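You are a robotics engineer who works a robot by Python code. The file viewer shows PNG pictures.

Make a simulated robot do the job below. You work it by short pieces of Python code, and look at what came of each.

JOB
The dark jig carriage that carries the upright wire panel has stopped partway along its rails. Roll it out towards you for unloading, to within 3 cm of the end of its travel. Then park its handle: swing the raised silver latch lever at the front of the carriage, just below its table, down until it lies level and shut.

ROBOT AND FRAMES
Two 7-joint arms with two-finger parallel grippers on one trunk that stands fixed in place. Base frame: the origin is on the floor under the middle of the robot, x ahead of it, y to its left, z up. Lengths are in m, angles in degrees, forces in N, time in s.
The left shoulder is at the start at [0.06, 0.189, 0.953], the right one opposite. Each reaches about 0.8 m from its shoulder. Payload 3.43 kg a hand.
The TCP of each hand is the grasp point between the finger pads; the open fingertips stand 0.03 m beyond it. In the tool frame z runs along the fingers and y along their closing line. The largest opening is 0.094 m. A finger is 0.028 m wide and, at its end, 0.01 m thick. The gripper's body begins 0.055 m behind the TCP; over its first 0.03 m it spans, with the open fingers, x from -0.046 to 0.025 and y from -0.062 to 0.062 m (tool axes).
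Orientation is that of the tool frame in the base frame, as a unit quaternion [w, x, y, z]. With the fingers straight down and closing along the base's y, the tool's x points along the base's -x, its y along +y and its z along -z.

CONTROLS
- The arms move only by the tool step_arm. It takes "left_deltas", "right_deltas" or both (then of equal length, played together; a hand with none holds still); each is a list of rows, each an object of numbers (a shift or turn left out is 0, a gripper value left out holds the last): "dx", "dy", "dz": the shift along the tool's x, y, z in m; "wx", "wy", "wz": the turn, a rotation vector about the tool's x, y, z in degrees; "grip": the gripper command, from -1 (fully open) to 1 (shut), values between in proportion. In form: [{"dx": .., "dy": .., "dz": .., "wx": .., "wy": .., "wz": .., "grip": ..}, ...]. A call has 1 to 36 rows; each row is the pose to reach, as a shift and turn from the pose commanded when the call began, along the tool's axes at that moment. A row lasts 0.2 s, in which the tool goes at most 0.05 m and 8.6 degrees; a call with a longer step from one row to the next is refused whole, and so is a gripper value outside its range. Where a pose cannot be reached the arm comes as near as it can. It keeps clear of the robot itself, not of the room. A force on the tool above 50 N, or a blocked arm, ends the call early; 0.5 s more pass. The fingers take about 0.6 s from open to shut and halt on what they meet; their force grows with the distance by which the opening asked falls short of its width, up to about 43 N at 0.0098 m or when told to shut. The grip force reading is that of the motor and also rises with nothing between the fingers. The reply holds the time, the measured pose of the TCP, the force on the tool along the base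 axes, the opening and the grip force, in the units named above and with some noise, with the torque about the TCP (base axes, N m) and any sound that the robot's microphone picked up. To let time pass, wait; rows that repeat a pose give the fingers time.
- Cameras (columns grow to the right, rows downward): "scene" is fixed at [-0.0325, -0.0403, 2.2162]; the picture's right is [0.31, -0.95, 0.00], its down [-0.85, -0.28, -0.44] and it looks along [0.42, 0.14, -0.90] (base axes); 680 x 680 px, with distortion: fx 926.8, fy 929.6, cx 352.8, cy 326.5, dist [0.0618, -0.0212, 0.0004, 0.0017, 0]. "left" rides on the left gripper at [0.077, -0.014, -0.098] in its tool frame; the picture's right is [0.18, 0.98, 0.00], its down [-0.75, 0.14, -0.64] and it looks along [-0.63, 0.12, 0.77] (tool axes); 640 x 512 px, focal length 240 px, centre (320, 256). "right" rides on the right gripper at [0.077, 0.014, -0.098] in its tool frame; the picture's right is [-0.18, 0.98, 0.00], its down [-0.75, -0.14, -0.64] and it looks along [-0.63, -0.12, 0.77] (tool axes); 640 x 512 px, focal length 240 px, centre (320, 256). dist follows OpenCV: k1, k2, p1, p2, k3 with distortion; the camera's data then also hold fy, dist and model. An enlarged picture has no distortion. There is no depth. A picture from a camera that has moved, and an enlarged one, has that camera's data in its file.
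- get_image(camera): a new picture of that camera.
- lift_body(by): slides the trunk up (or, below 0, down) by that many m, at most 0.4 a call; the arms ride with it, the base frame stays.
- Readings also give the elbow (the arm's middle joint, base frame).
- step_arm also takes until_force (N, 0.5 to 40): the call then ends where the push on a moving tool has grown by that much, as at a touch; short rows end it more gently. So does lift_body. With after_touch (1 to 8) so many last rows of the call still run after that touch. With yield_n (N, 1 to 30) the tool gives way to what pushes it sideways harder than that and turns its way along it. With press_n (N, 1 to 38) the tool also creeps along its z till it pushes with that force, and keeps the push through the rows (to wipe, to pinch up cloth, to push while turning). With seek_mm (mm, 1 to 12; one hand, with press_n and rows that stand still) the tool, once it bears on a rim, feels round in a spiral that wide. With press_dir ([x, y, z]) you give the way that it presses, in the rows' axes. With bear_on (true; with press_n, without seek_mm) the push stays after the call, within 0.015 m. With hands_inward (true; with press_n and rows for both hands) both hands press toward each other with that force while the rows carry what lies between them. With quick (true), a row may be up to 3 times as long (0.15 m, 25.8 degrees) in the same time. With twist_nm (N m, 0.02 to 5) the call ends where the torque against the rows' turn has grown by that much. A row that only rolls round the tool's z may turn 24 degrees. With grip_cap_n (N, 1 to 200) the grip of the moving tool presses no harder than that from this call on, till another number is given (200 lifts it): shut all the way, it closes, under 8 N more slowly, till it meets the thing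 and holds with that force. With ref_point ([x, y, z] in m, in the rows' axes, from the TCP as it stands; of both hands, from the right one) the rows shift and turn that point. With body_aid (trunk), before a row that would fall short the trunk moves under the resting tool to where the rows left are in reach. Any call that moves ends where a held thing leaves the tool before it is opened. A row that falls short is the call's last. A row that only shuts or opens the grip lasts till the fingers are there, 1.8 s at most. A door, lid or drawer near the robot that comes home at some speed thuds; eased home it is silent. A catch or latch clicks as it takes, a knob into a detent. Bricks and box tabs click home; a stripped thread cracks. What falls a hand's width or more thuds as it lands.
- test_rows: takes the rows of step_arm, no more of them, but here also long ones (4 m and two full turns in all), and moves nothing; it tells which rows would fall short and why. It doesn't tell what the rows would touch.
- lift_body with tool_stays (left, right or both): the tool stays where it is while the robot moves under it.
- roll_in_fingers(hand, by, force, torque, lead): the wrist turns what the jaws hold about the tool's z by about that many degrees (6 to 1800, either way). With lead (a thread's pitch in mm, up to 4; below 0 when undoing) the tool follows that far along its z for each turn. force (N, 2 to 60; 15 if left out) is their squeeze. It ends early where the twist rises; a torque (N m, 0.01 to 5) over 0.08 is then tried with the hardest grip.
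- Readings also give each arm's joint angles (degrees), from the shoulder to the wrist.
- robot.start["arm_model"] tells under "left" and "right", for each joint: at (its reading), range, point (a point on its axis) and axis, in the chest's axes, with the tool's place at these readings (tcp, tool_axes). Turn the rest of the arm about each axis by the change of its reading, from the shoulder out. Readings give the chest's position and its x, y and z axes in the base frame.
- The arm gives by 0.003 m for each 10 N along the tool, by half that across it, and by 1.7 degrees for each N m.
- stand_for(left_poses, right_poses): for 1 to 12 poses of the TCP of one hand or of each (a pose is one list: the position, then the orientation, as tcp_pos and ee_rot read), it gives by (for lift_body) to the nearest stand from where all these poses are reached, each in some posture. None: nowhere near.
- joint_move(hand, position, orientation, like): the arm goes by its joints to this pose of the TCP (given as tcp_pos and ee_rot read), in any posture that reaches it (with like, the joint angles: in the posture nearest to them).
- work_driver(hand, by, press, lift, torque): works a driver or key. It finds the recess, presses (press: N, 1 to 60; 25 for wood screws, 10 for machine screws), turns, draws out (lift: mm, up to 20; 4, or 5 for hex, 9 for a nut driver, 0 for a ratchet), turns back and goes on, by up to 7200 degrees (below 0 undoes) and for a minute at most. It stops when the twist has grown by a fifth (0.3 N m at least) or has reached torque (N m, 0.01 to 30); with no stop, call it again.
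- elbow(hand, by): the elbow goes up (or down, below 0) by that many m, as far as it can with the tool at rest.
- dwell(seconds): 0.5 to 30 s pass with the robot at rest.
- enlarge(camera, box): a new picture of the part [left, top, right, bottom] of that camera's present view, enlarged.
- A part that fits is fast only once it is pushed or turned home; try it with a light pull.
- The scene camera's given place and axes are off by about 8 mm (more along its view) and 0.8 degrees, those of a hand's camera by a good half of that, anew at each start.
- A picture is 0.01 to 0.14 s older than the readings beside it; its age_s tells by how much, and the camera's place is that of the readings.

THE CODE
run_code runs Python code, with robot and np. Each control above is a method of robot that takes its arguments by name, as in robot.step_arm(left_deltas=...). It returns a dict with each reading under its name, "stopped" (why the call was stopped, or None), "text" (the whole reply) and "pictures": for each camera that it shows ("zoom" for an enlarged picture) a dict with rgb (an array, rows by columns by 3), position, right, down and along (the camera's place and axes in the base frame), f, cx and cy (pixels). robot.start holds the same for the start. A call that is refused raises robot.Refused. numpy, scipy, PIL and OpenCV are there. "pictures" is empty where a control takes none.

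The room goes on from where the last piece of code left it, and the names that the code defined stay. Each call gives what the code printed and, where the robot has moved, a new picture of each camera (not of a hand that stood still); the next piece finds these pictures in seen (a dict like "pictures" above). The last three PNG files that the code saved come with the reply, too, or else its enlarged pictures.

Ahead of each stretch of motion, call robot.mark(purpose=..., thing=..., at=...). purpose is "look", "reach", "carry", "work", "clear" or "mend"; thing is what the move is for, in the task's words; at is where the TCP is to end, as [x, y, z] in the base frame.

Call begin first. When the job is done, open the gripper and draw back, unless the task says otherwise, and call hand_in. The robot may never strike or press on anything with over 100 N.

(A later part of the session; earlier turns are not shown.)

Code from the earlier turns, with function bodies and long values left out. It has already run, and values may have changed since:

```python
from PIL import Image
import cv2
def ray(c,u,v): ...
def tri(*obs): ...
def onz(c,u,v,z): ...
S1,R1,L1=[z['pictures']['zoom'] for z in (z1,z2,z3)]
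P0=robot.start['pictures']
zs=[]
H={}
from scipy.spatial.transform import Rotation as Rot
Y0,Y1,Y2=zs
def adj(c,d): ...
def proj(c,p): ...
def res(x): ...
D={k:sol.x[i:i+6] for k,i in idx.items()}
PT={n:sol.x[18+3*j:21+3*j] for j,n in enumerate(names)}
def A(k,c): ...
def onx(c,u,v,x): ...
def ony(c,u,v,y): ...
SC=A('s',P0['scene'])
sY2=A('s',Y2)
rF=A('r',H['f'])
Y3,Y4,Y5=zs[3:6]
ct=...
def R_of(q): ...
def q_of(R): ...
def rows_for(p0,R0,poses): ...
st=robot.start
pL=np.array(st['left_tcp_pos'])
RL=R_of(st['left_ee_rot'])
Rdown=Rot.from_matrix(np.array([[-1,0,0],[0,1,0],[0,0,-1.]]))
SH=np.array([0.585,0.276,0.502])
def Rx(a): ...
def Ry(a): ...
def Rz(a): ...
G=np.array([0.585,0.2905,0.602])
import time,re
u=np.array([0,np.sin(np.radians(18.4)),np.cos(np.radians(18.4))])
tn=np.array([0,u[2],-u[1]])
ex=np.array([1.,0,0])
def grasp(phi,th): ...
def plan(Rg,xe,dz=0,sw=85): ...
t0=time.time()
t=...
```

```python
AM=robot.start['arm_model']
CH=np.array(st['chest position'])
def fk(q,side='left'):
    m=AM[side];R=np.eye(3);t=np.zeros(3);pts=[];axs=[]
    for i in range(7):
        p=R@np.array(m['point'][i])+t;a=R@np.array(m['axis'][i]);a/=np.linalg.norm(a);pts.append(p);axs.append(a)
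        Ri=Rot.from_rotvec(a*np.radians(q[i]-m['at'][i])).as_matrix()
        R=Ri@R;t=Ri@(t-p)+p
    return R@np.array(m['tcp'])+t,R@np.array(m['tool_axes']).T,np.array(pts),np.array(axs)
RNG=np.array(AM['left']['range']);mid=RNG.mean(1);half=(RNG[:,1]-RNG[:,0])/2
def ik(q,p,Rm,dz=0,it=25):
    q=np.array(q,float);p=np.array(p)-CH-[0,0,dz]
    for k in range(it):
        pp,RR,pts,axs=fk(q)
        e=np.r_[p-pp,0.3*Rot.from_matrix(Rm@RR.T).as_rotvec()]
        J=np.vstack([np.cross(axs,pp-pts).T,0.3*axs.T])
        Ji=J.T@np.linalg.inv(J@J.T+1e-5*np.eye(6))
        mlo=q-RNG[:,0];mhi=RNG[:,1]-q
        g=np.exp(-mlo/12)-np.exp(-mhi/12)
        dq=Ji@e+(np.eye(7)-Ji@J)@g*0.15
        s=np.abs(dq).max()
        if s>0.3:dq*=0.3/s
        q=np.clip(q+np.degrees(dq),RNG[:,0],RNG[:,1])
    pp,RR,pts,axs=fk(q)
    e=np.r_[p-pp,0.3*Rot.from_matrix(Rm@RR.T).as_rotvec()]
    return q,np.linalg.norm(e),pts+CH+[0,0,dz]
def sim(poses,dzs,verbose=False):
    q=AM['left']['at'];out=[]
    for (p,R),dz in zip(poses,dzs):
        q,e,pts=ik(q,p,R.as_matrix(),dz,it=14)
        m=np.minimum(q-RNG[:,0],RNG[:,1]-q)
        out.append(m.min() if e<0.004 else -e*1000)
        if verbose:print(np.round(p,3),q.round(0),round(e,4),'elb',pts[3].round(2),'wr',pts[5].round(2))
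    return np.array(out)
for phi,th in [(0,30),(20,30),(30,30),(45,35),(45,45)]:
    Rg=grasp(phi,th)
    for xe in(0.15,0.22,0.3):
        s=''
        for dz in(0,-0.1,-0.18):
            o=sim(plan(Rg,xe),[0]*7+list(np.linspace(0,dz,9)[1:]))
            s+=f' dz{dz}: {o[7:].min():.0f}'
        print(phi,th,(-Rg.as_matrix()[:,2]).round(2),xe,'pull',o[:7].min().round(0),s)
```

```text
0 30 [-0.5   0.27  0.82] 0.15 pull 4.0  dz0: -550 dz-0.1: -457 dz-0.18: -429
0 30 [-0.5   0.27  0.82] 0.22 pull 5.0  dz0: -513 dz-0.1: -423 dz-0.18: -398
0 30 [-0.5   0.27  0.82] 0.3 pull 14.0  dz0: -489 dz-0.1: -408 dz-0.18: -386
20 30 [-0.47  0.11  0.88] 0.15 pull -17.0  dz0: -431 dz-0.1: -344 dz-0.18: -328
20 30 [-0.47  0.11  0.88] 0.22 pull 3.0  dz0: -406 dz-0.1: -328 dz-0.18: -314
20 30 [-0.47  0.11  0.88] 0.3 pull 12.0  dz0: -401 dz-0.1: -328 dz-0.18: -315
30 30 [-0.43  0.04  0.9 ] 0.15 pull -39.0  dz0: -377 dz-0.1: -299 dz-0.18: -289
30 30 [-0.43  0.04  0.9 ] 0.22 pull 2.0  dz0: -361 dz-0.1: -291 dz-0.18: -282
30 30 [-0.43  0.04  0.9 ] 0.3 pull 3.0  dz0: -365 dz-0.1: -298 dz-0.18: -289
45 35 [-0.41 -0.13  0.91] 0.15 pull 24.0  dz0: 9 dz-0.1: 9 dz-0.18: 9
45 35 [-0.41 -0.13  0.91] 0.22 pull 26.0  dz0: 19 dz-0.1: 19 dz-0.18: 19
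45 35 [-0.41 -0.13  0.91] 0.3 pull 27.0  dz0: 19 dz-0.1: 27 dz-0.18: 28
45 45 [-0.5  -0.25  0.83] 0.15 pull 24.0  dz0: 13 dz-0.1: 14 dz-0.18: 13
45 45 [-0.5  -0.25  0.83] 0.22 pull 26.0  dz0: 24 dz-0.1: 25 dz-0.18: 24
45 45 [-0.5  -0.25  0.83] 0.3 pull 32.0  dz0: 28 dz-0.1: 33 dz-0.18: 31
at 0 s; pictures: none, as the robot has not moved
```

```python
np.set_printoptions(suppress=True,linewidth=160)
for phi,th in [(45,35),(0,30)]:
    print(phi,th);sim(plan(grasp(phi,th),0.17),[0]*15,True)
for phi,th in [(45,35),(45,30),(35,35),(55,35),(40,40)]:
    Rg=grasp(phi,th);print(phi,th,'back',(-Rg.as_matrix()[:,2]).round(2))
    for xe in (0.15,0.2,0.25,0.33):
        t=robot.test_rows(left_deltas=rows_for(pL,RL,plan(Rg,xe)))
        print('   ',xe,t['text'][:230])
```

```text
45 35
[0.561 0.283 0.656] [ 9. 59.  2. 97. 43. -5. -4.] 0.0 elb [0.35 0.24 1.08] wr [0.48 0.26 0.84]
[0.585 0.29  0.602] [ 10.  71.   1.  86.  56.  -4. -17.] 0.0 elb [0.37 0.24 1.02] wr [0.5  0.26 0.79]
[0.502 0.29  0.602] [12. 37. 57. 68. 17. -8. 20.] 0.0 elb [0.31 0.24 1.03] wr [0.42 0.26 0.79]
[0.419 0.29  0.602] [ 15.  25.  68.  81.   2. -19.  31.] 0.0 elb [0.28 0.25 1.05] wr [0.34 0.26 0.79]
[0.336 0.29  0.602] [ 21.  23.  68.  99.  -3. -35.  30.] 0.0 elb [0.27 0.27 1.06] wr [0.25 0.26 0.79]
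[0.253 0.29  0.602] [ 35.  27.  69. 111.  -9. -52.  22.] 0.0 elb [0.25 0.32 1.04] wr [0.17 0.26 0.79]
[0.17  0.29  0.602] [ 71.  33.  71. 117. -23. -59.  -7.] 0.0 elb [0.14 0.41 1.01] wr [0.09 0.26 0.79]
[0.17  0.309 0.598] [ 78.  37.  59. 118. -37. -42.   3.] 0.0 elb [0.11 0.43 1.03] wr [0.09 0.32 0.78]
[0.17  0.326 0.59 ] [ 82.  45.  45. 116. -59. -30.  24.] 0.0 elb [0.1  0.46 1.03] wr [0.09 0.37 0.77]
[0.17  0.341 0.579] [ 83.  59.  27. 116. -89. -26.  56.] 0.0 elb [0.09 0.48 1.01] wr [0.09 0.42 0.75]
[0.17  0.354 0.566] [  84.   70.   13.  112. -120.  -31.   90.] 0.0 elb [0.09 0.5  0.99] wr [0.09 0.46 0.72]
[0.17  0.365 0.55 ] [  85.   78.   10.  100. -138.  -43.  111.] 0.0 elb [0.09 0.5  0.96] wr [0.09 0.5  0.68]
[0.17  0.372 0.533] [  86.   87.    9.   86. -147.  -58.  124.] 0.0 elb [0.08 0.5  0.91] wr [0.09 0.53 0.64]
[0.17  0.376 0.515] [  86.   98.    8.   69. -151.  -73.  133.] 0.0 elb [0.08 0.49 0.86] wr [0.09 0.55 0.59]
[0.17  0.377 0.496] [  86.  111.    6.   49. -152.  -90.  142.] 0.0 elb [0.08 0.46 0.79] wr [0.09 0.56 0.54]
0 30
[0.555 0.307 0.651] [ 24.  39.  56.  53.  72.  28. -83.] 0.0 elb [0.29 0.29 1.03] wr [0.45 0.36 0.82]
[0.585 0.29  0.602] [ 20.  54.  48.  46.  74.  27. -82.] 0.0 elb [0.32 0.29 0.98] wr [0.48 0.35 0.77]
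[0.502 0.29  0.602] [  25.   37.   67.   54.   91.   27. -105.] 0.0 elb [0.28 0.29 1.01] wr [0.4  0.35 0.77]
[0.419 0.29  0.602] [  32.   26.   75.   68.  105.   31. -129.] 0.0 elb [0.25 0.3  1.03] wr [0.32 0.35 0.77]
[0.336 0.29  0.602] [  42.   21.   78.   83.  112.   35. -150.] 0.0 elb [0.21 0.33 1.04] wr [0.23 0.35 0.77]
[0.253 0.29  0.602] [  60.   17.   84.   90.  105.   36. -164.] 0.0 elb [0.16 0.36 1.04] wr [0.15 0.35 0.77]
[0.17  0.29  0.602] [  87.   12.   90.   90.   82.   31. -168.] 0.0 elb [0.07 0.37 1.04] wr [0.07 0.35 0.77]
[0.17  0.309 0.598] [  88.   32.   69.   92.   66.   34. -150.] 0.0 elb [0.07 0.42 1.02] wr [0.07 0.39 0.75]
[0.17  0.326 0.59 ] [  88.   48.   51.   92.   52.   40. -133.] 0.0 elb [0.07 0.46 1.  ] wr [0.07 0.44 0.73]
[0.17  0.341 0.579] [  89.   64.   34.   91.   42.   50. -120.] 0.0 elb [0.07 0.48 0.97] wr [0.07 0.48 0.69]
[0.17  0.354 0.566] [  89.   82.   13.   90.   36.   55. -109.] 0.0357 elb [0.07 0.5  0.93] wr [0.07 0.51 0.65]
[0.17  0.365 0.55 ] [ 90.  97.  -1.  82.  31.  55. -99.] 0.1289 elb [0.06 0.5  0.88] wr [0.06 0.54 0.61]
[0.17  0.372 0.533] [ 92. 108.  -6.  66.  28.  55. -88.] 0.2487 elb [0.05 0.49 0.84] wr [0.05 0.58 0.58]
[0.17  0.376 0.515] [ 96. 117. -10.  46.  26.  55. -77.] 0.393 elb [0.03 0.47 0.8 ] wr [0.01 0.62 0.58]
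[0.17  0.377 0.496] [102. 123. -12.  27.  27.  55. -66.] 0.5377 elb [0.   0.45 0.78] wr [-0.04  0.65  0.6 ]
45 35 back [-0.41 -0.13  0.91]
    0.15 every row is in reach
    0.2 every row is in reach
    0.25 every row is in reach
    0.33 every row is in reach
45 30 back [-0.35 -0.06  0.93]
    0.15 left hand would fall short: row 4, 7, 13, 14, 15 (row 4: joint 3 at its end (1 is at the shoulder); short by 0.018 m and 0.0 degrees; another posture of the arm reaches the last pose; with body_aid the robot looks for a place from
    0.2 left hand would fall short: row 5, 13, 14, 15 (row 5: joint 3 at its end (1 is at the shoulder); short by 0.073 m and 0.0 degrees; another posture of the arm reaches the last pose; with body_aid the robot looks for a place from wh
    0.25 left hand would fall short: row 5, 13, 14, 15 (row 5: joint 3 at its end (1 is at the shoulder); short by 0.041 m and 0.0 degrees; another posture of the arm reaches the last pose; with body_aid the robot looks for a place from wh
    0.33 left hand would fall short: row 13, 14, 15 (row 13: joint 6 at its end (1 is at the shoulder); short by 0.018 m and 11.0 degrees; the last pose is in reach with the trunk moved by -0.1 m; with body_aid the robot looks for a place 
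35 35 back [-0.47 -0.05  0.88]
    0.15 left hand would fall short: row 7, 13, 14, 15 (row 7: joint 3, 7 at its end (1 is at the shoulder); short by 0.051 m and 0.0 degrees; another posture of the arm reaches the last pose; with body_aid the robot looks for a place from
    0.2 left hand would fall short: row 13, 14, 15 (row 13: joint 6 at its end (1 is at the shoulder); short by 0.01 m and 6.0 degrees; another posture of the arm reaches the last pose; with body_aid the robot looks for a place from which
    0.25 left hand would fall short: row 13, 14, 15 (row 13: joint 6 at its end (1 is at the shoulder); short by 0.014 m and 7.0 degrees; another posture of the arm reaches the last pose; with body_aid the robot looks for a place from whic
    0.33 left hand would fall short: row 13, 14, 15 (row 13: joint 6 at its end (1 is at the shoulder); short by 0.02 m and 11.0 degrees; another posture of the arm reaches the last pose; with body_aid the robot looks for a place from whic
55 35 back [-0.33 -0.19  0.93]
    0.15 left hand would fall short: row 5, 6, 7, 8, 9, 10, 11, 12, 13, 14, 15 (row 5: joint 3, 7 at its end (1 is at the shoulder); short by 0.067 m and 1.0 degrees; another posture of the arm reaches the last pose; with body_aid the robo
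    0.2 left hand would fall short: row 5, 6, 7, 8, 9, 10, 11, 12, 13 (row 5: joint 3, 7 at its end (1 is at the shoulder); short by 0.039 m and 0.0 degrees; another posture of the arm reaches the last pose; with body_aid the robot looks 
    0.25 left hand would fall short: row 5, 6, 7, 8, 9, 10, 11, 12 (row 5: joint 3, 7 at its end (1 is at the shoulder); short by 0.009 m and 0.0 degrees; another posture of the arm reaches the last pose; with body_aid the robot looks for 
    0.33 left hand would fall short: row 6, 7, 8, 9, 10, 11 (row 6: joint 3, 7 at its end (1 is at the shoulder); short by 0.01 m and 1.0 degrees; another posture of the arm reaches the last pose; with body_aid the robot looks for a place 
40 40 back [-0.49 -0.15  0.86]
    0.15 left hand would fall short: row 6, 7 (row 6: the arm would meet the robot's body; short by 0.027 m and 0.0 degrees; another posture of the arm reaches the last pose; with body_aid the robot looks for a place from which the rows ar
    0.2 every row is in reach
    0.25 every row is in reach
    0.33 every row is in reach
at 0 s; pictures: scene
```

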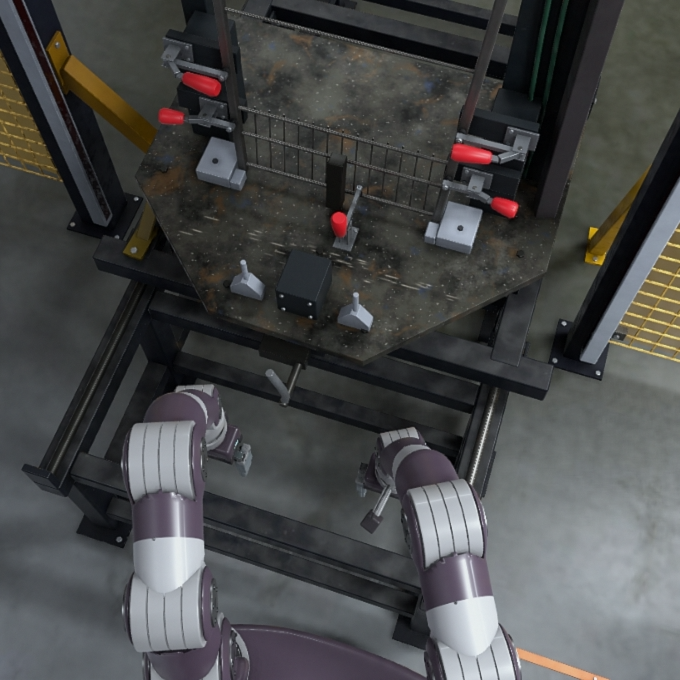

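```python
TIP=np.array([0.585,0.2987,0.626]);G=TIP-0.035*u
pR=np.array(st['right_tcp_pos']);RR0=R_of(st['right_ee_rot'])
from scipy.spatial.transform import Slerp
def slerp(a,b,s):return a*Rot.from_rotvec((a.inv()*b).as_rotvec()*s)
def plan2(Rg,xe,sw=90):
    pre=G-Rg.apply([0,0,0.08])
    poses=[(pL+(pre-pL)*s,slerp(RL,Rg,s)) for s in(0.25,.5,.75,1)]+[(G-Rg.apply([0,0,0.04]),Rg),(G,Rg)]
    poses+=[(np.array([x,G[1],G[2]]),Rg) for x in np.linspace(0.585,xe,19)[1:]]
    c=np.array([xe,SH[1],SH[2]])
    poses+=[(c+Rx(-a).apply(G-SH),Rx(-a)*Rg) for a in np.linspace(0,sw,13)[1:]]
    return poses
def clear(Rg):
    pts=np.array([[x,y,z] for x in(-0.046,0.025) for y in(-0.052,0.052) for z in np.linspace(-0.055,-0.2,60)])
    w=G+Rg.apply(pts)
    dx=np.maximum(0.632-w[:,0],0);dz=np.maximum(np.maximum(0.678-w[:,2],w[:,2]-0.70),0)
    return np.hypot(dx,dz).min().round(3)
pRe=np.array([0.30,-0.22,0.80])
rr=rows_for(pR,RR0,[(pR+(pRe-pR)*min(1,(i+1)/4),RR0) for i in range(36)])
for phi,th in [(45,35),(45,38),(45,42),(42,38),(40,40),(38,42),(48,42)]:
    Rg=grasp(phi,th);print(phi,th,'back',(-Rg.as_matrix()[:,2]).round(2),'clear',clear(Rg))
    for xe in (0.145,0.2,0.3):
        t=robot.test_rows(left_deltas=rows_for(pL,RL,plan2(Rg,xe)),right_deltas=rr)
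        print('   ',xe,t['text'][:230])
```

```text
45 35 back [-0.41 -0.13  0.91] clear 0.008
    0.145 every row is in reach
    0.2 every row is in reach
    0.3 every row is in reach
45 38 back [-0.44 -0.16  0.89] clear 0.01
    0.145 left hand would fall short: row 20, 21, 22, 23, 24, 25 (row 20: the arm would meet the robot's body; short by 0.025 m and 0.0 degrees; another posture of the arm reaches the last pose; with body_aid the robot looks for a place fro
    0.2 left hand would fall short: row 22, 23, 24 (row 22: the arm would meet the robot's body; short by 0.025 m and 0.0 degrees; another posture of the arm reaches the last pose; with body_aid the robot looks for a place from which the 
    0.3 every row is in reach
45 42 back [-0.47 -0.21  0.85] clear 0.013
    0.145 left hand would fall short: row 19, 20, 21, 22, 23, 24, 25, 26, 27 (row 19: the arm would meet the robot's body; short by 0.019 m and 0.0 degrees; another posture of the arm reaches the last pose; with body_aid the robot looks for
    0.2 left hand would fall short: row 21, 22, 23, 24, 25, 26 (row 21: the arm would meet the robot's body; short by 0.023 m and 0.0 degrees; another posture of the arm reaches the last pose; with body_aid the robot looks for a place fro
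    0.3 every row is in reach
42 38 back [-0.46 -0.14  0.88] clear 0.012
    0.145 every row is in reach
    0.2 every row is in reach
    0.3 every row is in reach
40 40 back [-0.49 -0.15  0.86] clear 0.014
    0.145 left hand would fall short: row 19, 20, 21, 22, 23, 24 (row 19: the arm would meet the robot's body; short by 0.006 m and 0.0 degrees; another posture of the arm reaches the last pose; with body_aid the robot looks for a place fro
    0.2 left hand would fall short: row 21, 22, 23, 24 (row 21: the arm would meet the robot's body; short by 0.007 m and 0.0 degrees; another posture of the arm reaches the last pose; with body_aid the robot looks for a place from which 
    0.3 every row is in reach
38 42 back [-0.53 -0.16  0.84] clear 0.017
    0.145 left hand would fall short: row 19, 20, 21, 22, 23, 24 (row 19: the arm would meet the robot's body; short by 0.015 m and 0.0 degrees; another posture of the arm reaches the last pose; with body_aid the robot looks for a place fro
    0.2 left hand would fall short: row 21, 22, 23, 24 (row 21: the arm would meet the robot's body; short by 0.016 m and 0.0 degrees; another posture of the arm reaches the last pose; with body_aid the robot looks for a place from which 
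    0.3 every row is in reach
48 42 back [-0.45 -0.24  0.86] clear 0.012
    0.145 left hand would fall short: row 19, 20, 21, 22, 23, 24, 25, 26, 27, 28 (row 19: the arm would meet the robot's body; short by 0.018 m and 0.0 degrees; another posture of the arm reaches the last pose; with body_aid the robot looks
    0.2 left hand would fall short: row 21, 22, 23, 24, 25, 26 (row 21: the arm would meet the robot's body; short by 0.02 m and 0.0 degrees; another posture of the arm reaches the last pose; with body_aid the robot looks for a place from
    0.3 every row is in reach
at 0 s; pictures: scene
```

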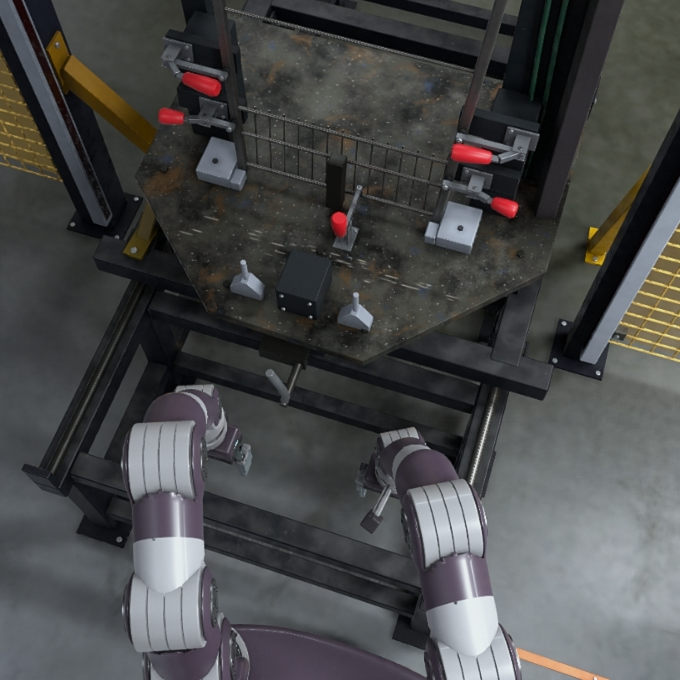

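```python
Rg=grasp(42,38);bk=-Rg.as_matrix()[:,2]
pre=G+0.075*bk
pRe=np.array([0.30,-0.18,0.76])
def ss(s):return s*s*(3-2*s)
N=11
c1=pre+0.04*bk
Lp=[];Rp=[]
for i in range(1,N+1):
    s=ss(i/N)
    Lp.append(((1-s)**2*pL+2*s*(1-s)*c1+s*s*pre,slerp(RL,Rg,s),-1+0.85*s))
    Rp.append((pR+(pRe-pR)*s,RR0))
full=Lp+[(G+0.04*bk,Rg),(G,Rg)]
xe=0.145
full+=[(np.array([x,G[1],G[2]]),Rg) for x in np.linspace(0.585,xe,14)[1:]]
full+=[(np.array([xe,SH[1],SH[2]])+Rx(-a).apply(G-SH),Rx(-a)*Rg) for a in np.linspace(0,90,11)[1:]]
t=robot.test_rows(left_deltas=rows_for(pL,RL,full),right_deltas=rows_for(pR,RR0,Rp+[Rp[-1]]*(len(full)-N)))
print(t['text'])
def show(r):
    print(r['text'])
if 'every row is in reach' in t['text']:
    robot.mark(purpose='reach',thing='silver latch lever, the handle of the jig carriage',at=[float(v) for v in G])
    r=robot.step_arm(left_deltas=rows_for(pL,RL,Lp),right_deltas=rows_for(pR,RR0,Rp))
    show(r);cmdP,cmdR=pre.copy(),Rg
```

```text
left hand would fall short: row 17, 18, 19, 20, 21, 22, 23, 24, 25, 26, 27, 28, 29, 30, 31, 32, 33, 34, 35, 36 (row 17: joint 3, 7 at its end (1 is at the shoulder); short by 0.024 m and 1.0 degrees; another posture of the arm reaches the last pose; with body_aid the robot looks for a place from which the rows are in reach)
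at 0 s; pictures: scene
```

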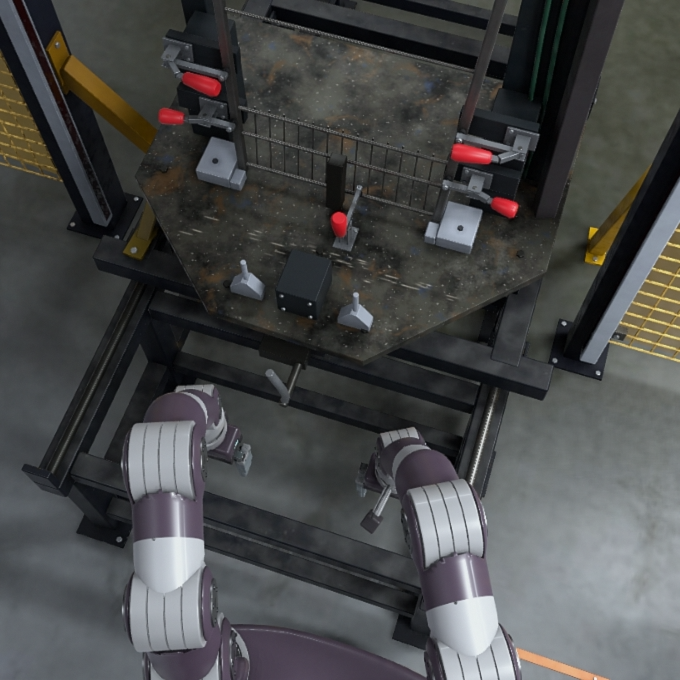

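```python
def approach(Rg,N=11,over=0.0,lead=0.6,late=0.5,back=0.075):
    bk=-Rg.as_matrix()[:,2];pre=G+back*bk;c1=pre+0.04*bk
    def az(p,R):
        w=p-R.apply([0,0,0.205]);return np.degrees(np.arctan2(w[1]-0.189,w[0]-0.0605))
    def dec(p,R):
        a=az(p,R);M=Rz(-a)*R*Rdown.inv()
        return a,M.as_euler('YXZ',degrees=True)
    a0,e0=dec(pL,RL);a1,e1=dec(pre,Rg)
    out=[]
    for i in range(1,N+1):
        t=i/N;s=ss(t);p=(1-s)**2*pL+2*s*(1-s)*c1+s*s*pre
        s1=ss(min(1,t/lead));s2=ss(np.clip((t-late)/(1-late),0,1))
        e=[e0[0]+(e1[0]-over-e0[0])*s1+over*s2,e0[1]+(e1[1]-e0[1])*s2,e0[2]+(e1[2]-e0[2])*s]
        a=a0+(a1-a0)*s
        for k in range(8):
            R=Rz(a)*Rot.from_euler('YXZ',e,degrees=True)*Rdown;a=az(p,R)
        out.append((p,R if i<N else Rg,-1+0.85*s))
    return out,e1
def rest(Rg,xe,n=13,m=9,sw=90):
    bk=-Rg.as_matrix()[:,2]
    f=[(G+0.04*bk,Rg),(G,Rg)]
    f+=[(np.array([x,G[1],G[2]]),Rg) for x in np.linspace(0.585,xe,n+1)[1:]]
    f+=[(np.array([xe,SH[1],SH[2]])+Rx(-a).apply(G-SH),Rx(-a)*Rg) for a in np.linspace(0,sw,m+1)[1:]]
    return f
for phi,th in[(30,42),(33,40),(36,40),(40,38)]:
    Rg=grasp(phi,th);print(phi,th,clear(Rg),approach(Rg)[1].round(1))
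    for over in(0,5,10):
        Lp,_=approach(Rg,12,over,0.65,0.6)
        ms=max(np.degrees((a[1].inv()*b[1]).magnitude()) for a,b in zip(Lp,Lp[1:]))
        t=robot.test_rows(left_deltas=rows_for(pL,RL,Lp+rest(Rg,0.145)))
        print('   ',over,round(ms,1),t['text'][:170])
```

```text
30 42 0.023 [-35.8  -2.1  24.9]
    0 7.8 every row is in reach
    5 8.6 every row is in reach
    10 9.5 every row is in reach
33 40 0.019 [-33.1  -0.9  27.6]
    0 7.5 left hand would fall short: row 20, 25, 26, 27, 28, 34, 35, 36 (row 20: joint 3, 5 at its end (1 is at the shoulder); short by 0.034 m and 1.0 degrees; another posture of
    5 8.3 every row is in reach
    10 9.1 every row is in reach
36 40 0.017 [-32.2   1.5  31. ]
    0 7.6 every row is in reach
    5 8.3 every row is in reach
    10 9.2 every row is in reach
40 38 0.013 [-29.1   2.9  34.8]
    0 7.4 every row is in reach
    5 8.1 every row is in reach
    10 8.9 every row is in reach
at 0 s; pictures: scene
```

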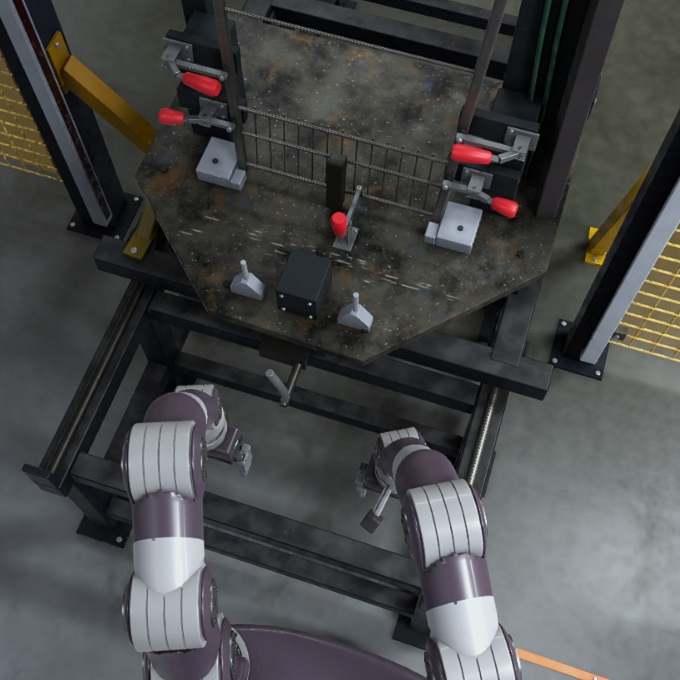

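```python
for phi,th in[(30,42),(30,45),(26,45),(26,48),(22,48)]:
    Rg=grasp(phi,th);print(phi,th,clear(Rg),approach(Rg)[1].round(1),(-Rg.as_matrix()[:,2]).round(2))
    Lp,_=approach(Rg,13,2,0.7,0.6)
    ms=max(np.degrees((a[1].inv()*b[1]).magnitude()) for a,b in zip(Lp,Lp[1:]))
    for xe in(0.145,0.22,0.3,0.38):
        t=robot.test_rows(left_deltas=rows_for(pL,RL,Lp+rest(Rg,xe,12)))
        print('   ',xe,round(ms,1),t['text'][:170])
```

```text
30 42 0.023 [-35.8  -2.1  24.9] [-0.58 -0.08  0.81]
    0.145 7.2 every row is in reach
    0.22 7.2 every row is in reach
    0.3 7.2 every row is in reach
    0.38 7.2 every row is in reach
30 45 0.027 [-38.5  -0.2  25.7] [-0.61 -0.11  0.78]
    0.145 7.6 every row is in reach
    0.22 7.6 every row is in reach
    0.3 7.6 every row is in reach
    0.38 7.6 every row is in reach
26 45 0.03 [-39.6  -4.1  21.4] [-0.64 -0.07  0.77]
    0.145 7.5 every row is in reach
    0.22 7.5 every row is in reach
    0.3 7.5 every row is in reach
    0.38 7.5 every row is in reach
26 48 0.033 [-42.4  -2.4  22.2] [-0.67 -0.1   0.74]
    0.145 7.9 every row is in reach
    0.22 7.9 every row is in reach
    0.3 7.9 every row is in reach
    0.38 7.9 every row is in reach
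22 48 0.037 [-43.3  -6.8  17.9] [-0.69 -0.05  0.72]
    0.145 7.9 every row is in reach
    0.22 7.9 every row is in reach
    0.3 7.9 every row is in reach
    0.38 7.9 every row is in reach
at 0 s; pictures: scene
```

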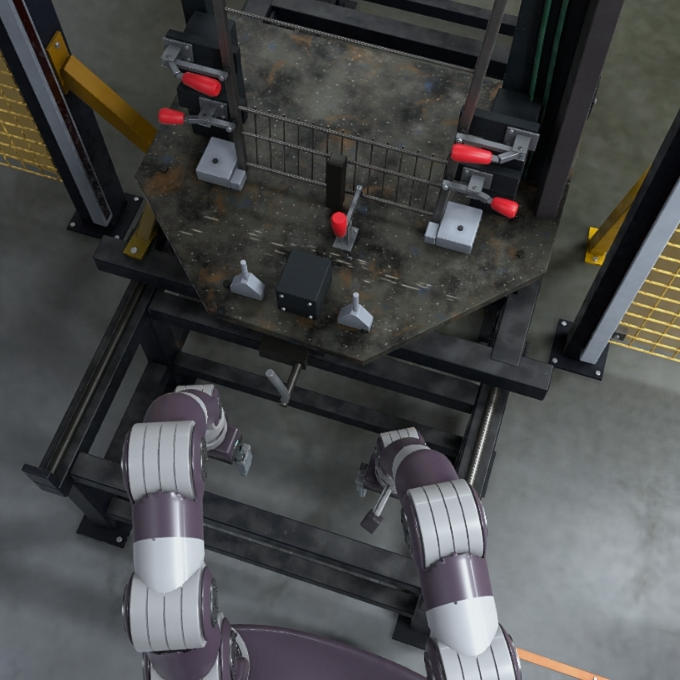

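```python
Rg=grasp(29,45);bk=-Rg.as_matrix()[:,2]
N=13
Lp,_=approach(Rg,N,2,0.7,0.6)
Rp=[(pR+(pRe-pR)*ss(i/N),RR0) for i in range(1,N+1)]
full=Lp+rest(Rg,0.145,12)
t=robot.test_rows(left_deltas=rows_for(pL,RL,full),right_deltas=rows_for(pR,RR0,Rp+[Rp[-1]]*(len(full)-N)))
print(t['text'])
if 'every row is in reach' in t['text']:
    robot.mark(purpose='reach',thing='silver latch lever, the handle of the jig carriage',at=[float(v) for v in G])
    r=robot.step_arm(left_deltas=rows_for(pL,RL,Lp),right_deltas=rows_for(pR,RR0,Rp))
    show(r);cmdP,cmdR=Lp[-1][0].copy(),Rg
    print(cmdP,q_of(Rg))
```

```text
every row is in reach
clock: 4.0
left_tcp_pos: [0.5377, 0.2811, 0.6526]
left_ee_rot: [0.33, -0.286, 0.898, -0.048]
left_wrist_force: [0.2, 0.1, -0.2]
left_torque: [-0.03, 0.01, 0.02]
left_width: 0.0534
left_finger_force: 0.1
left_joint angles: [11.3, 17.9, 78.4, 56.8, -5.4, -12.0, 29.9]
left_elbow: [0.2608, 0.2294, 1.0389]
right_tcp_pos: [0.2986, -0.1789, 0.7594]
right_ee_rot: [-0.001, 0.0, 1.0, -0.001]
right_wrist_force: [0.1, -0.2, 0.4]
right_torque: [0.01, -0.04, 0.0]
right_width: 0.094
right_finger_force: 0.1
right_joint angles: [-2.3, 12.5, 15.3, 138.1, -0.2, 14.2, 2.6]
right_elbow: [0.1982, -0.1799, 1.218]
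left joints allow a turn about the tool's z of: [220.0, -140.0]
right joints allow a turn about the tool's z of: [170.0, -170.0]
trunk travel left (down, up): [-0.525, 0.465]
chest position: [0.0019, 0.0014, 0.9381]
chest axes: [[1.0, 0.0, -0.0013], [0.0, 1.0, -0.0002], [0.0013, 0.0002, 1.0]]
[0.53861629 0.27999563 0.65122671] [np.float64(0.32874425465169194), np.float64(-0.28758034024368573), np.float64(0.8982650192129031), np.float64(-0.04842229029354407)]
at 4 s; pictures: scene, right, left
```

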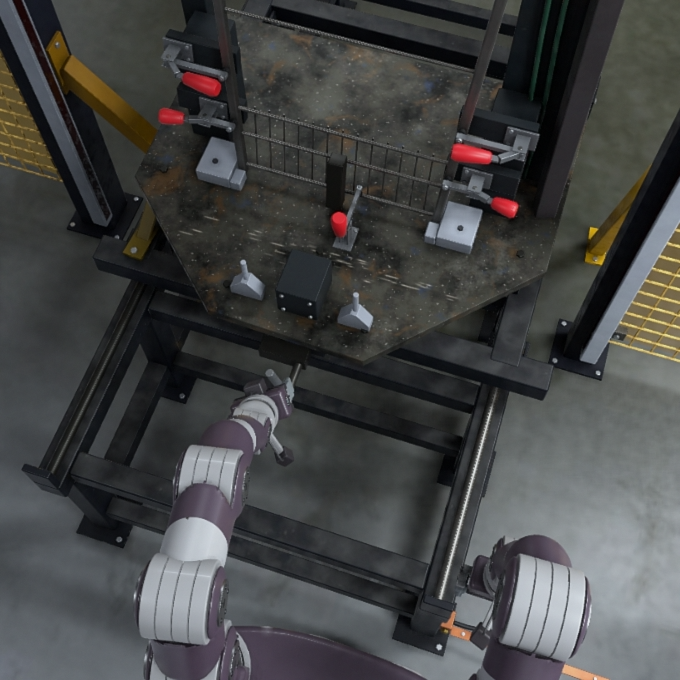

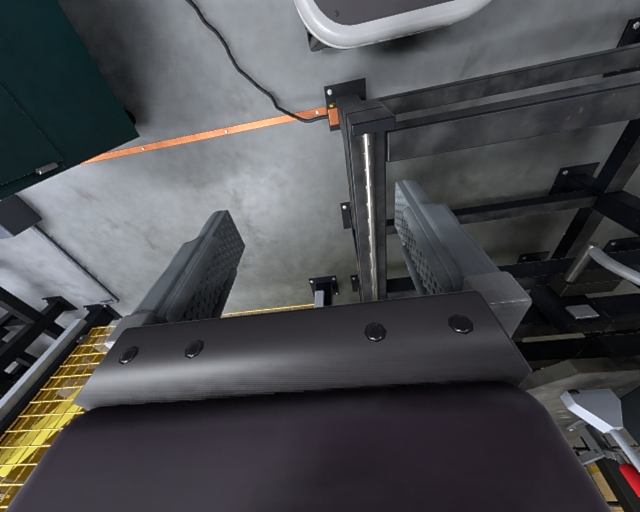

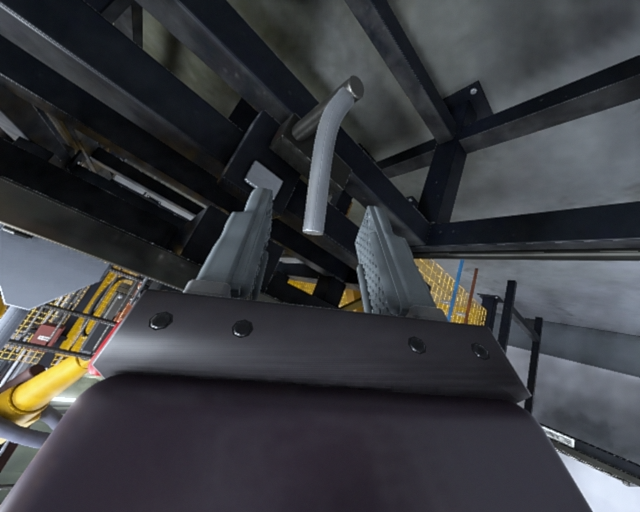

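```python
# carry the fitted mount corrections over to the new hand camera poses
def AH(k,c):
    c0=P0['left' if k=='l' else 'right']
    M0=np.array([c0['right'],c0['down'],c0['along']]).T;M1=np.array([c['right'],c['down'],c['along']]).T
    T=M1@M0.T
    return adj(c,np.r_[T@D[k][:3],T@D[k][3:]])
z=robot.enlarge(camera='left',box=[200,60,420,260]);L2=z['pictures']['zoom']
im=L2['rgb'].copy();c=AH('l',L2)
for p in [PT['shaft'],TIP,G,G-0.02*u,PT['blkTR'],PT['blkTL']]:
    uv=proj(c,p);print(np.round(p,4),uv.round(1));cv2.circle(im,tuple(int(round(a)) for a in uv),2,(255,0,0),-1)
Image.fromarray(im).save('l2.png')
z=robot.enlarge(camera='right',box=[520,220,640,340]);R2=z['pictures']['zoom'];Image.fromarray(R2['rgb']).save('r2.png')
print(proj(AH('r',R2),PT['shaft']))
t=robot.test_rows(left_deltas=rows_for(cmdP,cmdR,rest(Rg,0.145,22,12)));print(t['text'])
```

```text
[0.575  0.276  0.5021] [438.4  73.3]
[0.585  0.2987 0.626 ] [328.4 444.4]
[0.585  0.2877 0.5928] [342.5 331.7]
[0.585  0.2813 0.5738] [350.4 269.1]
[0.6679 0.2618 0.5176] [249.3 195.6]
[0.6685 0.3612 0.5162] [406. 334.]
[439.22234959 102.38368536]
every row is in reach
at 4 s; pictures: scene, l2.png, r2.png
```

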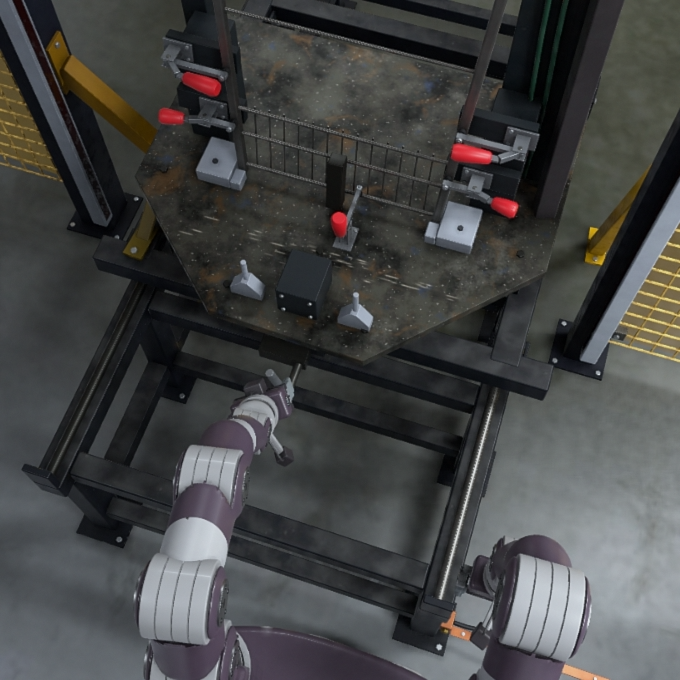

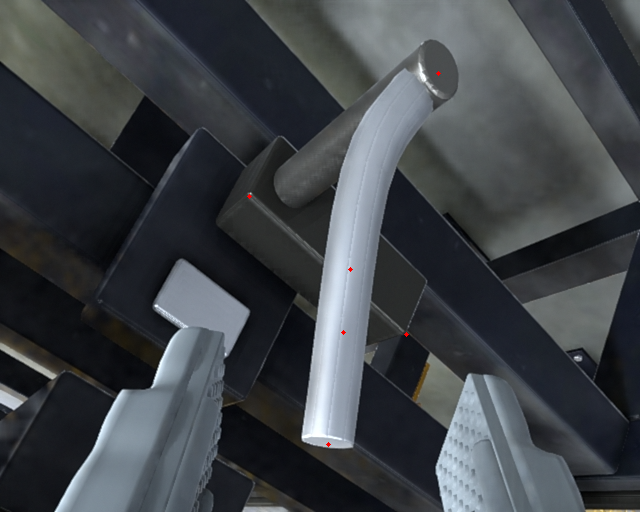

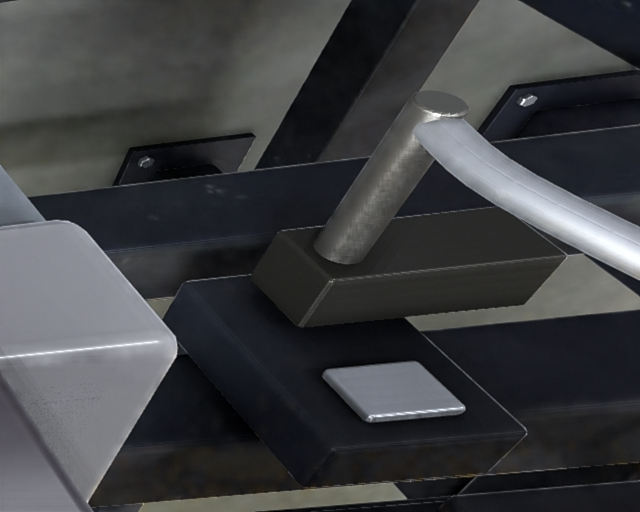

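```python
robot.mark(purpose='reach',thing='silver latch lever, the handle of the jig carriage',at=[float(v) for v in G])
ps=[(cmdP+(G-cmdP)*ss(i/5),Rg,-0.15) for i in range(1,6)]+[(G,Rg,1.0)]
r=robot.step_arm(left_deltas=rows_for(cmdP,cmdR,ps));show(r)
cmdP=G.copy()
```

```text
clock: 6.0
left_tcp_pos: [0.5823, 0.2896, 0.595]
left_ee_rot: [0.327, -0.288, 0.899, -0.048]
left_wrist_force: [-3.3, 2.4, 1.3]
left_torque: [-0.08, -0.09, -0.12]
left_width: 0.0199
left_finger_force: 42.9
left_joint angles: [11.2, 40.6, 68.6, 41.9, -6.2, -9.8, 30.8]
left_elbow: [0.2961, 0.2351, 0.9759]
right_tcp_pos: [0.2982, -0.1788, 0.7599]
right_ee_rot: [-0.001, 0.0, 1.0, -0.001]
right_wrist_force: [0.8, 0.2, -0.1]
right_torque: [-0.02, 0.07, 0.0]
right_width: 0.094
right_finger_force: 0.0
right_joint angles: [-2.3, 12.4, 15.3, 138.1, -0.2, 14.2, 2.5]
right_elbow: [0.1964, -0.1813, 1.2197]
left joints allow a turn about the tool's z of: [360.0, -140.0]
trunk travel left (down, up): [-0.512, 0.478]
chest position: [0.0016, 0.0017, 0.9381]
chest axes: [[1.0, 0.0002, -0.0011], [-0.0002, 1.0, -0.0005], [0.0011, 0.0005, 1.0]]
at 6 s; pictures: scene, left
```

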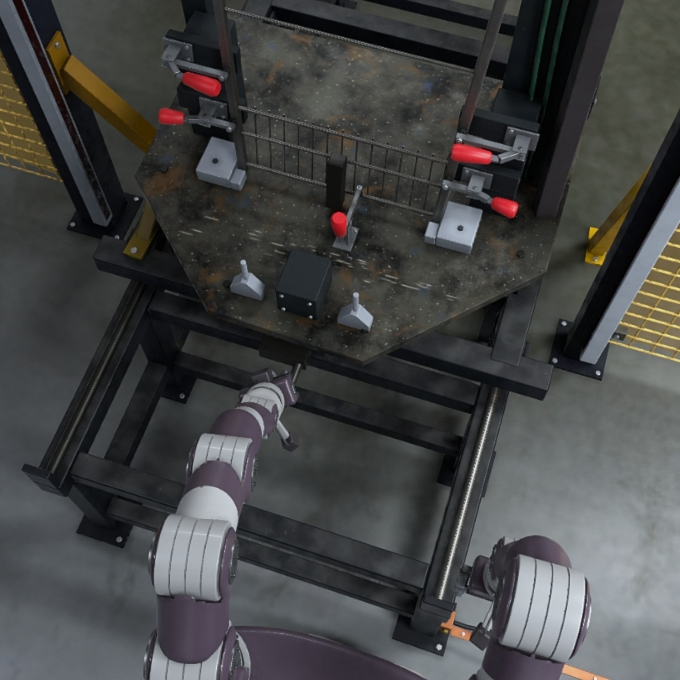

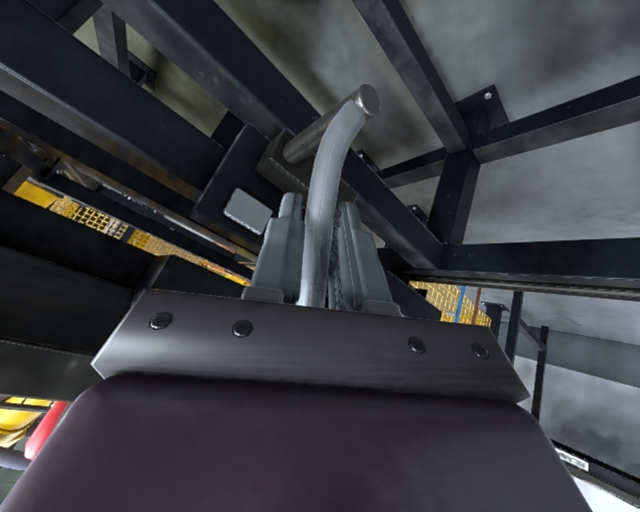

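```python
def trap(n,k):
    v=np.array([min(1,(i+0.6)/k,(n-i-0.4)/k) for i in range(n)]);return np.cumsum(v)/v.sum()
ps=[(cmdP+np.array([-0.20*s,0,0]),Rg,1.0) for s in trap(22,4)]
rows=rows_for(cmdP,cmdR,ps)
t=robot.test_rows(left_deltas=rows);print(t['text'])
if 'every row' in t['text']:
    robot.mark(purpose='work',thing='jig carriage, rolled out by its lever',at=[0.17,float(G[1]),float(G[2])])
    r=robot.step_arm(left_deltas=rows);show(r)
    if not r['stopped']:cmdP=ps[-1][0].copy()
```

```text
every row is in reach
clock: 10.8
left_tcp_pos: [0.3832, 0.2881, 0.5948]
left_ee_rot: [0.33, -0.286, 0.898, -0.049]
left_wrist_force: [-0.7, 3.1, 2.5]
left_torque: [-0.05, -0.07, -0.16]
left_width: 0.0199
left_finger_force: 43.4
left_joint angles: [21.9, 18.0, 83.8, 82.7, -11.7, -43.4, 24.6]
left_elbow: [0.2444, 0.265, 1.0283]
right_tcp_pos: [0.2989, -0.18, 0.7598]
right_ee_rot: [-0.001, 0.0, 1.0, -0.001]
right_wrist_force: [0.9, -0.2, -0.5]
right_torque: [-0.02, -0.03, -0.01]
right_width: 0.094
right_finger_force: 0.1
right_joint angles: [-2.2, 10.8, 19.0, 136.0, -0.3, 14.3, 2.5]
right_elbow: [0.1972, -0.1819, 1.2199]
left joints allow a turn about the tool's z of: [200.0, -150.0]
trunk travel left (down, up): [-0.512, 0.478]
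chest position: [-0.0002, 0.0002, 0.9417]
chest axes: [[1.0, 0.0002, -0.0003], [-0.0002, 1.0, -0.0004], [0.0003, 0.0004, 1.0]]
at 11 s; pictures: scene, left
```

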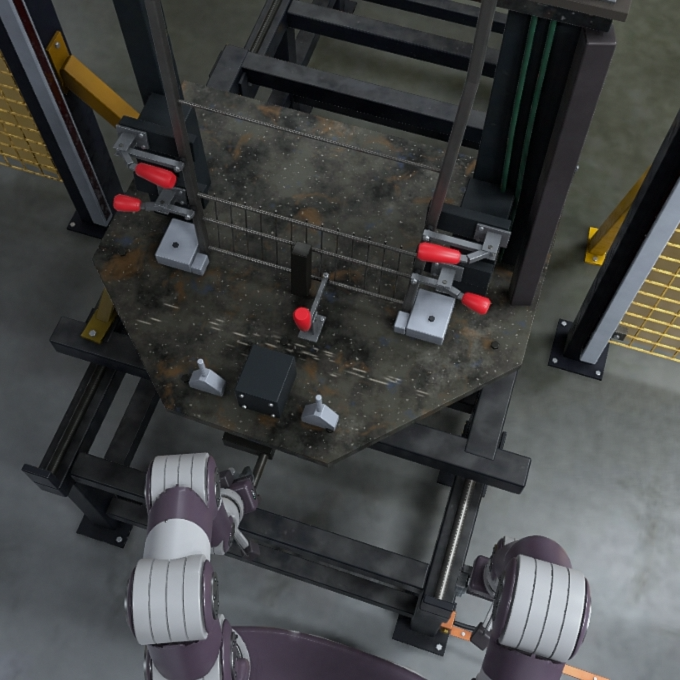

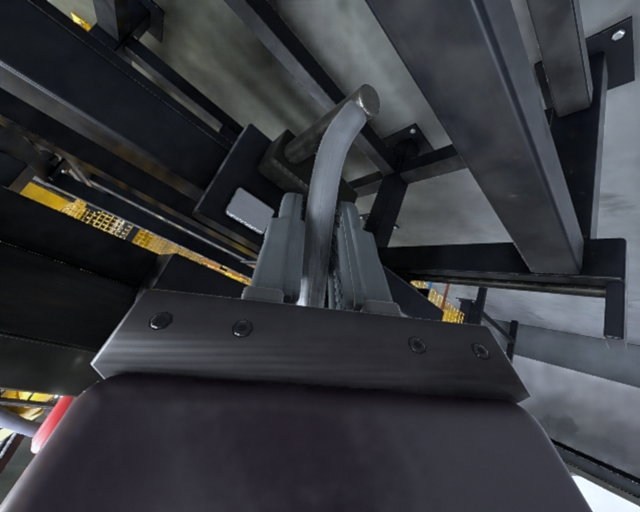

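```python
SC1=A('s',seen['scene'])
def track(uv0,uv1,d):
    c0=dict(SC);c0['position']=SC['position']+np.array([d,0,0]);return tri((c0,*uv0),(SC1,*uv1))
cl=[track(a,b,-0.1995) for a,b in[((505,208),(476,303)),((471,154),(439,254)),((339,221),(302,318)),((171,116),(127,203))]]
for c in cl:print(c)
ps=[(cmdP+np.array([-0.25*i/32,0,0]),Rg,1.0) for i in range(1,33)]
rows=rows_for(cmdP,cmdR,ps)
t=robot.test_rows(left_deltas=rows);print(t['text'])
ok=min(cl[0][0][0],cl[1][0][0])-0.24>0.36
if 'every row' in t['text'] and ok:
    robot.mark(purpose='work',thing='jig carriage, rolled out to the end of its travel',at=[0.15,float(G[1]),float(G[2])])
    r=robot.step_arm(left_deltas=rows,until_force=25);show(r)
```

```text
(array([ 0.7307, -0.0337,  0.8347]), [0.0008, 0.0008])
(array([0.7217, 0.0425, 0.9704]), [0.0002, 0.0002])
(array([0.6123, 0.2356, 0.8382]), [0.0002, 0.0002])
(array([0.7247, 0.5968, 0.8497]), [0.0, 0.0])
every row is in reach
clock: 19.9
left_tcp_pos: [0.1807, 0.2886, 0.5947]
left_ee_rot: [0.332, -0.283, 0.898, -0.049]
left_wrist_force: [8.2, 0.7, 3.9]
left_torque: [0.14, 0.11, 0.02]
left_width: 0.0199
left_finger_force: 42.6
left_joint angles: [95.7, 28.5, 83.3, 104.2, -52.6, -52.8, -21.5]
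left_elbow: [0.0369, 0.3965, 0.9932]
right_tcp_pos: [0.2993, -0.1797, 0.7596]
right_ee_rot: [-0.001, 0.0, 1.0, -0.001]
right_wrist_force: [0.4, 0.1, 0.4]
right_torque: [0.01, 0.0, 0.02]
right_width: 0.094
right_finger_force: 0.0
right_joint angles: [-2.2, 10.2, 20.9, 134.9, -0.2, 14.0, 2.4]
right_elbow: [0.2012, -0.1805, 1.222]
left joints allow a turn about the tool's z of: [150.0, -210.0]
trunk travel left (down, up): [-0.517, 0.473]
chest position: [0.0004, 0.0007, 0.9464]
chest axes: [[1.0, 0.0003, -0.001], [-0.0003, 1.0, -0.0005], [0.001, 0.0005, 1.0]]
stopped in row 28 (left hand): the force on the tool changed by as much as was asked; the commanded pose now lies on the row's line, as far along as the tool got
at 20 s; pictures: scene, left
```

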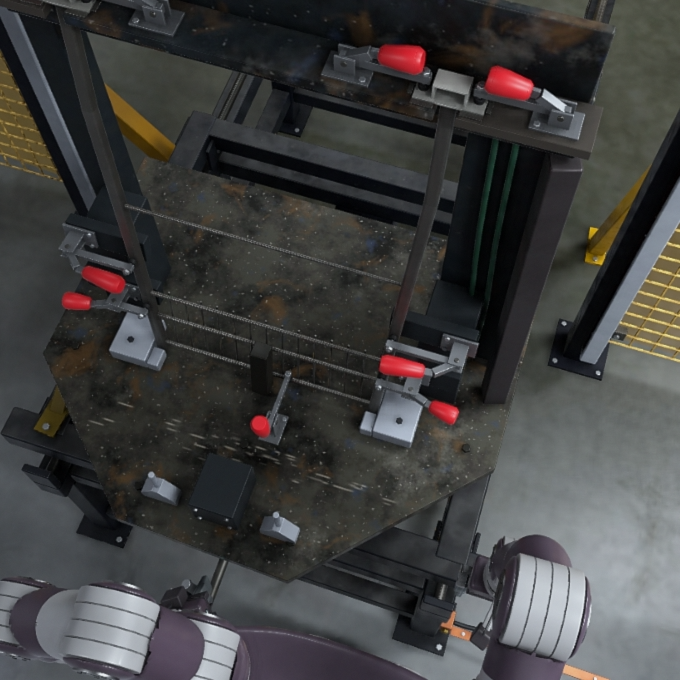

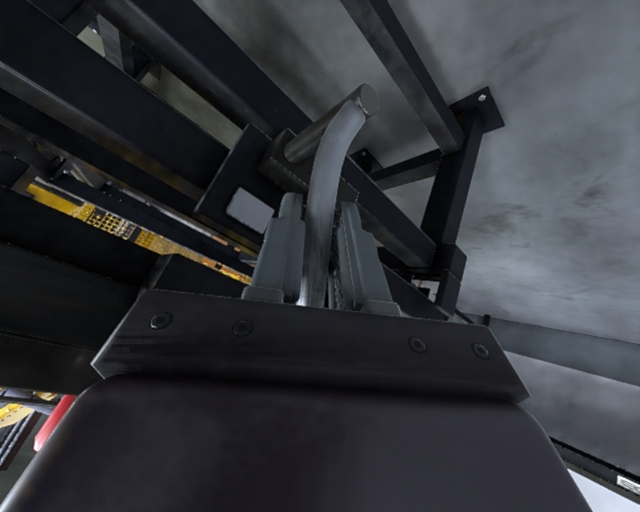

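```python
rS=r
z=robot.enlarge(camera='right',box=[310,80,450,200]);R3=z['pictures']['zoom'];Image.fromarray(R3['rgb']).save('r3.png')
z=robot.enlarge(camera='scene',box=[380,510,500,630]);S3=z['pictures']['zoom'];Image.fromarray(S3['rgb']).save('s3.png')
z=robot.enlarge(camera='left',box=[380,220,500,330]);L3=z['pictures']['zoom'];Image.fromarray((255*(L3['rgb']/255.)**0.6).astype(np.uint8)).save('l3.png')
```

```text
at 20 s; pictures: r3.png, s3.png, l3.png
```

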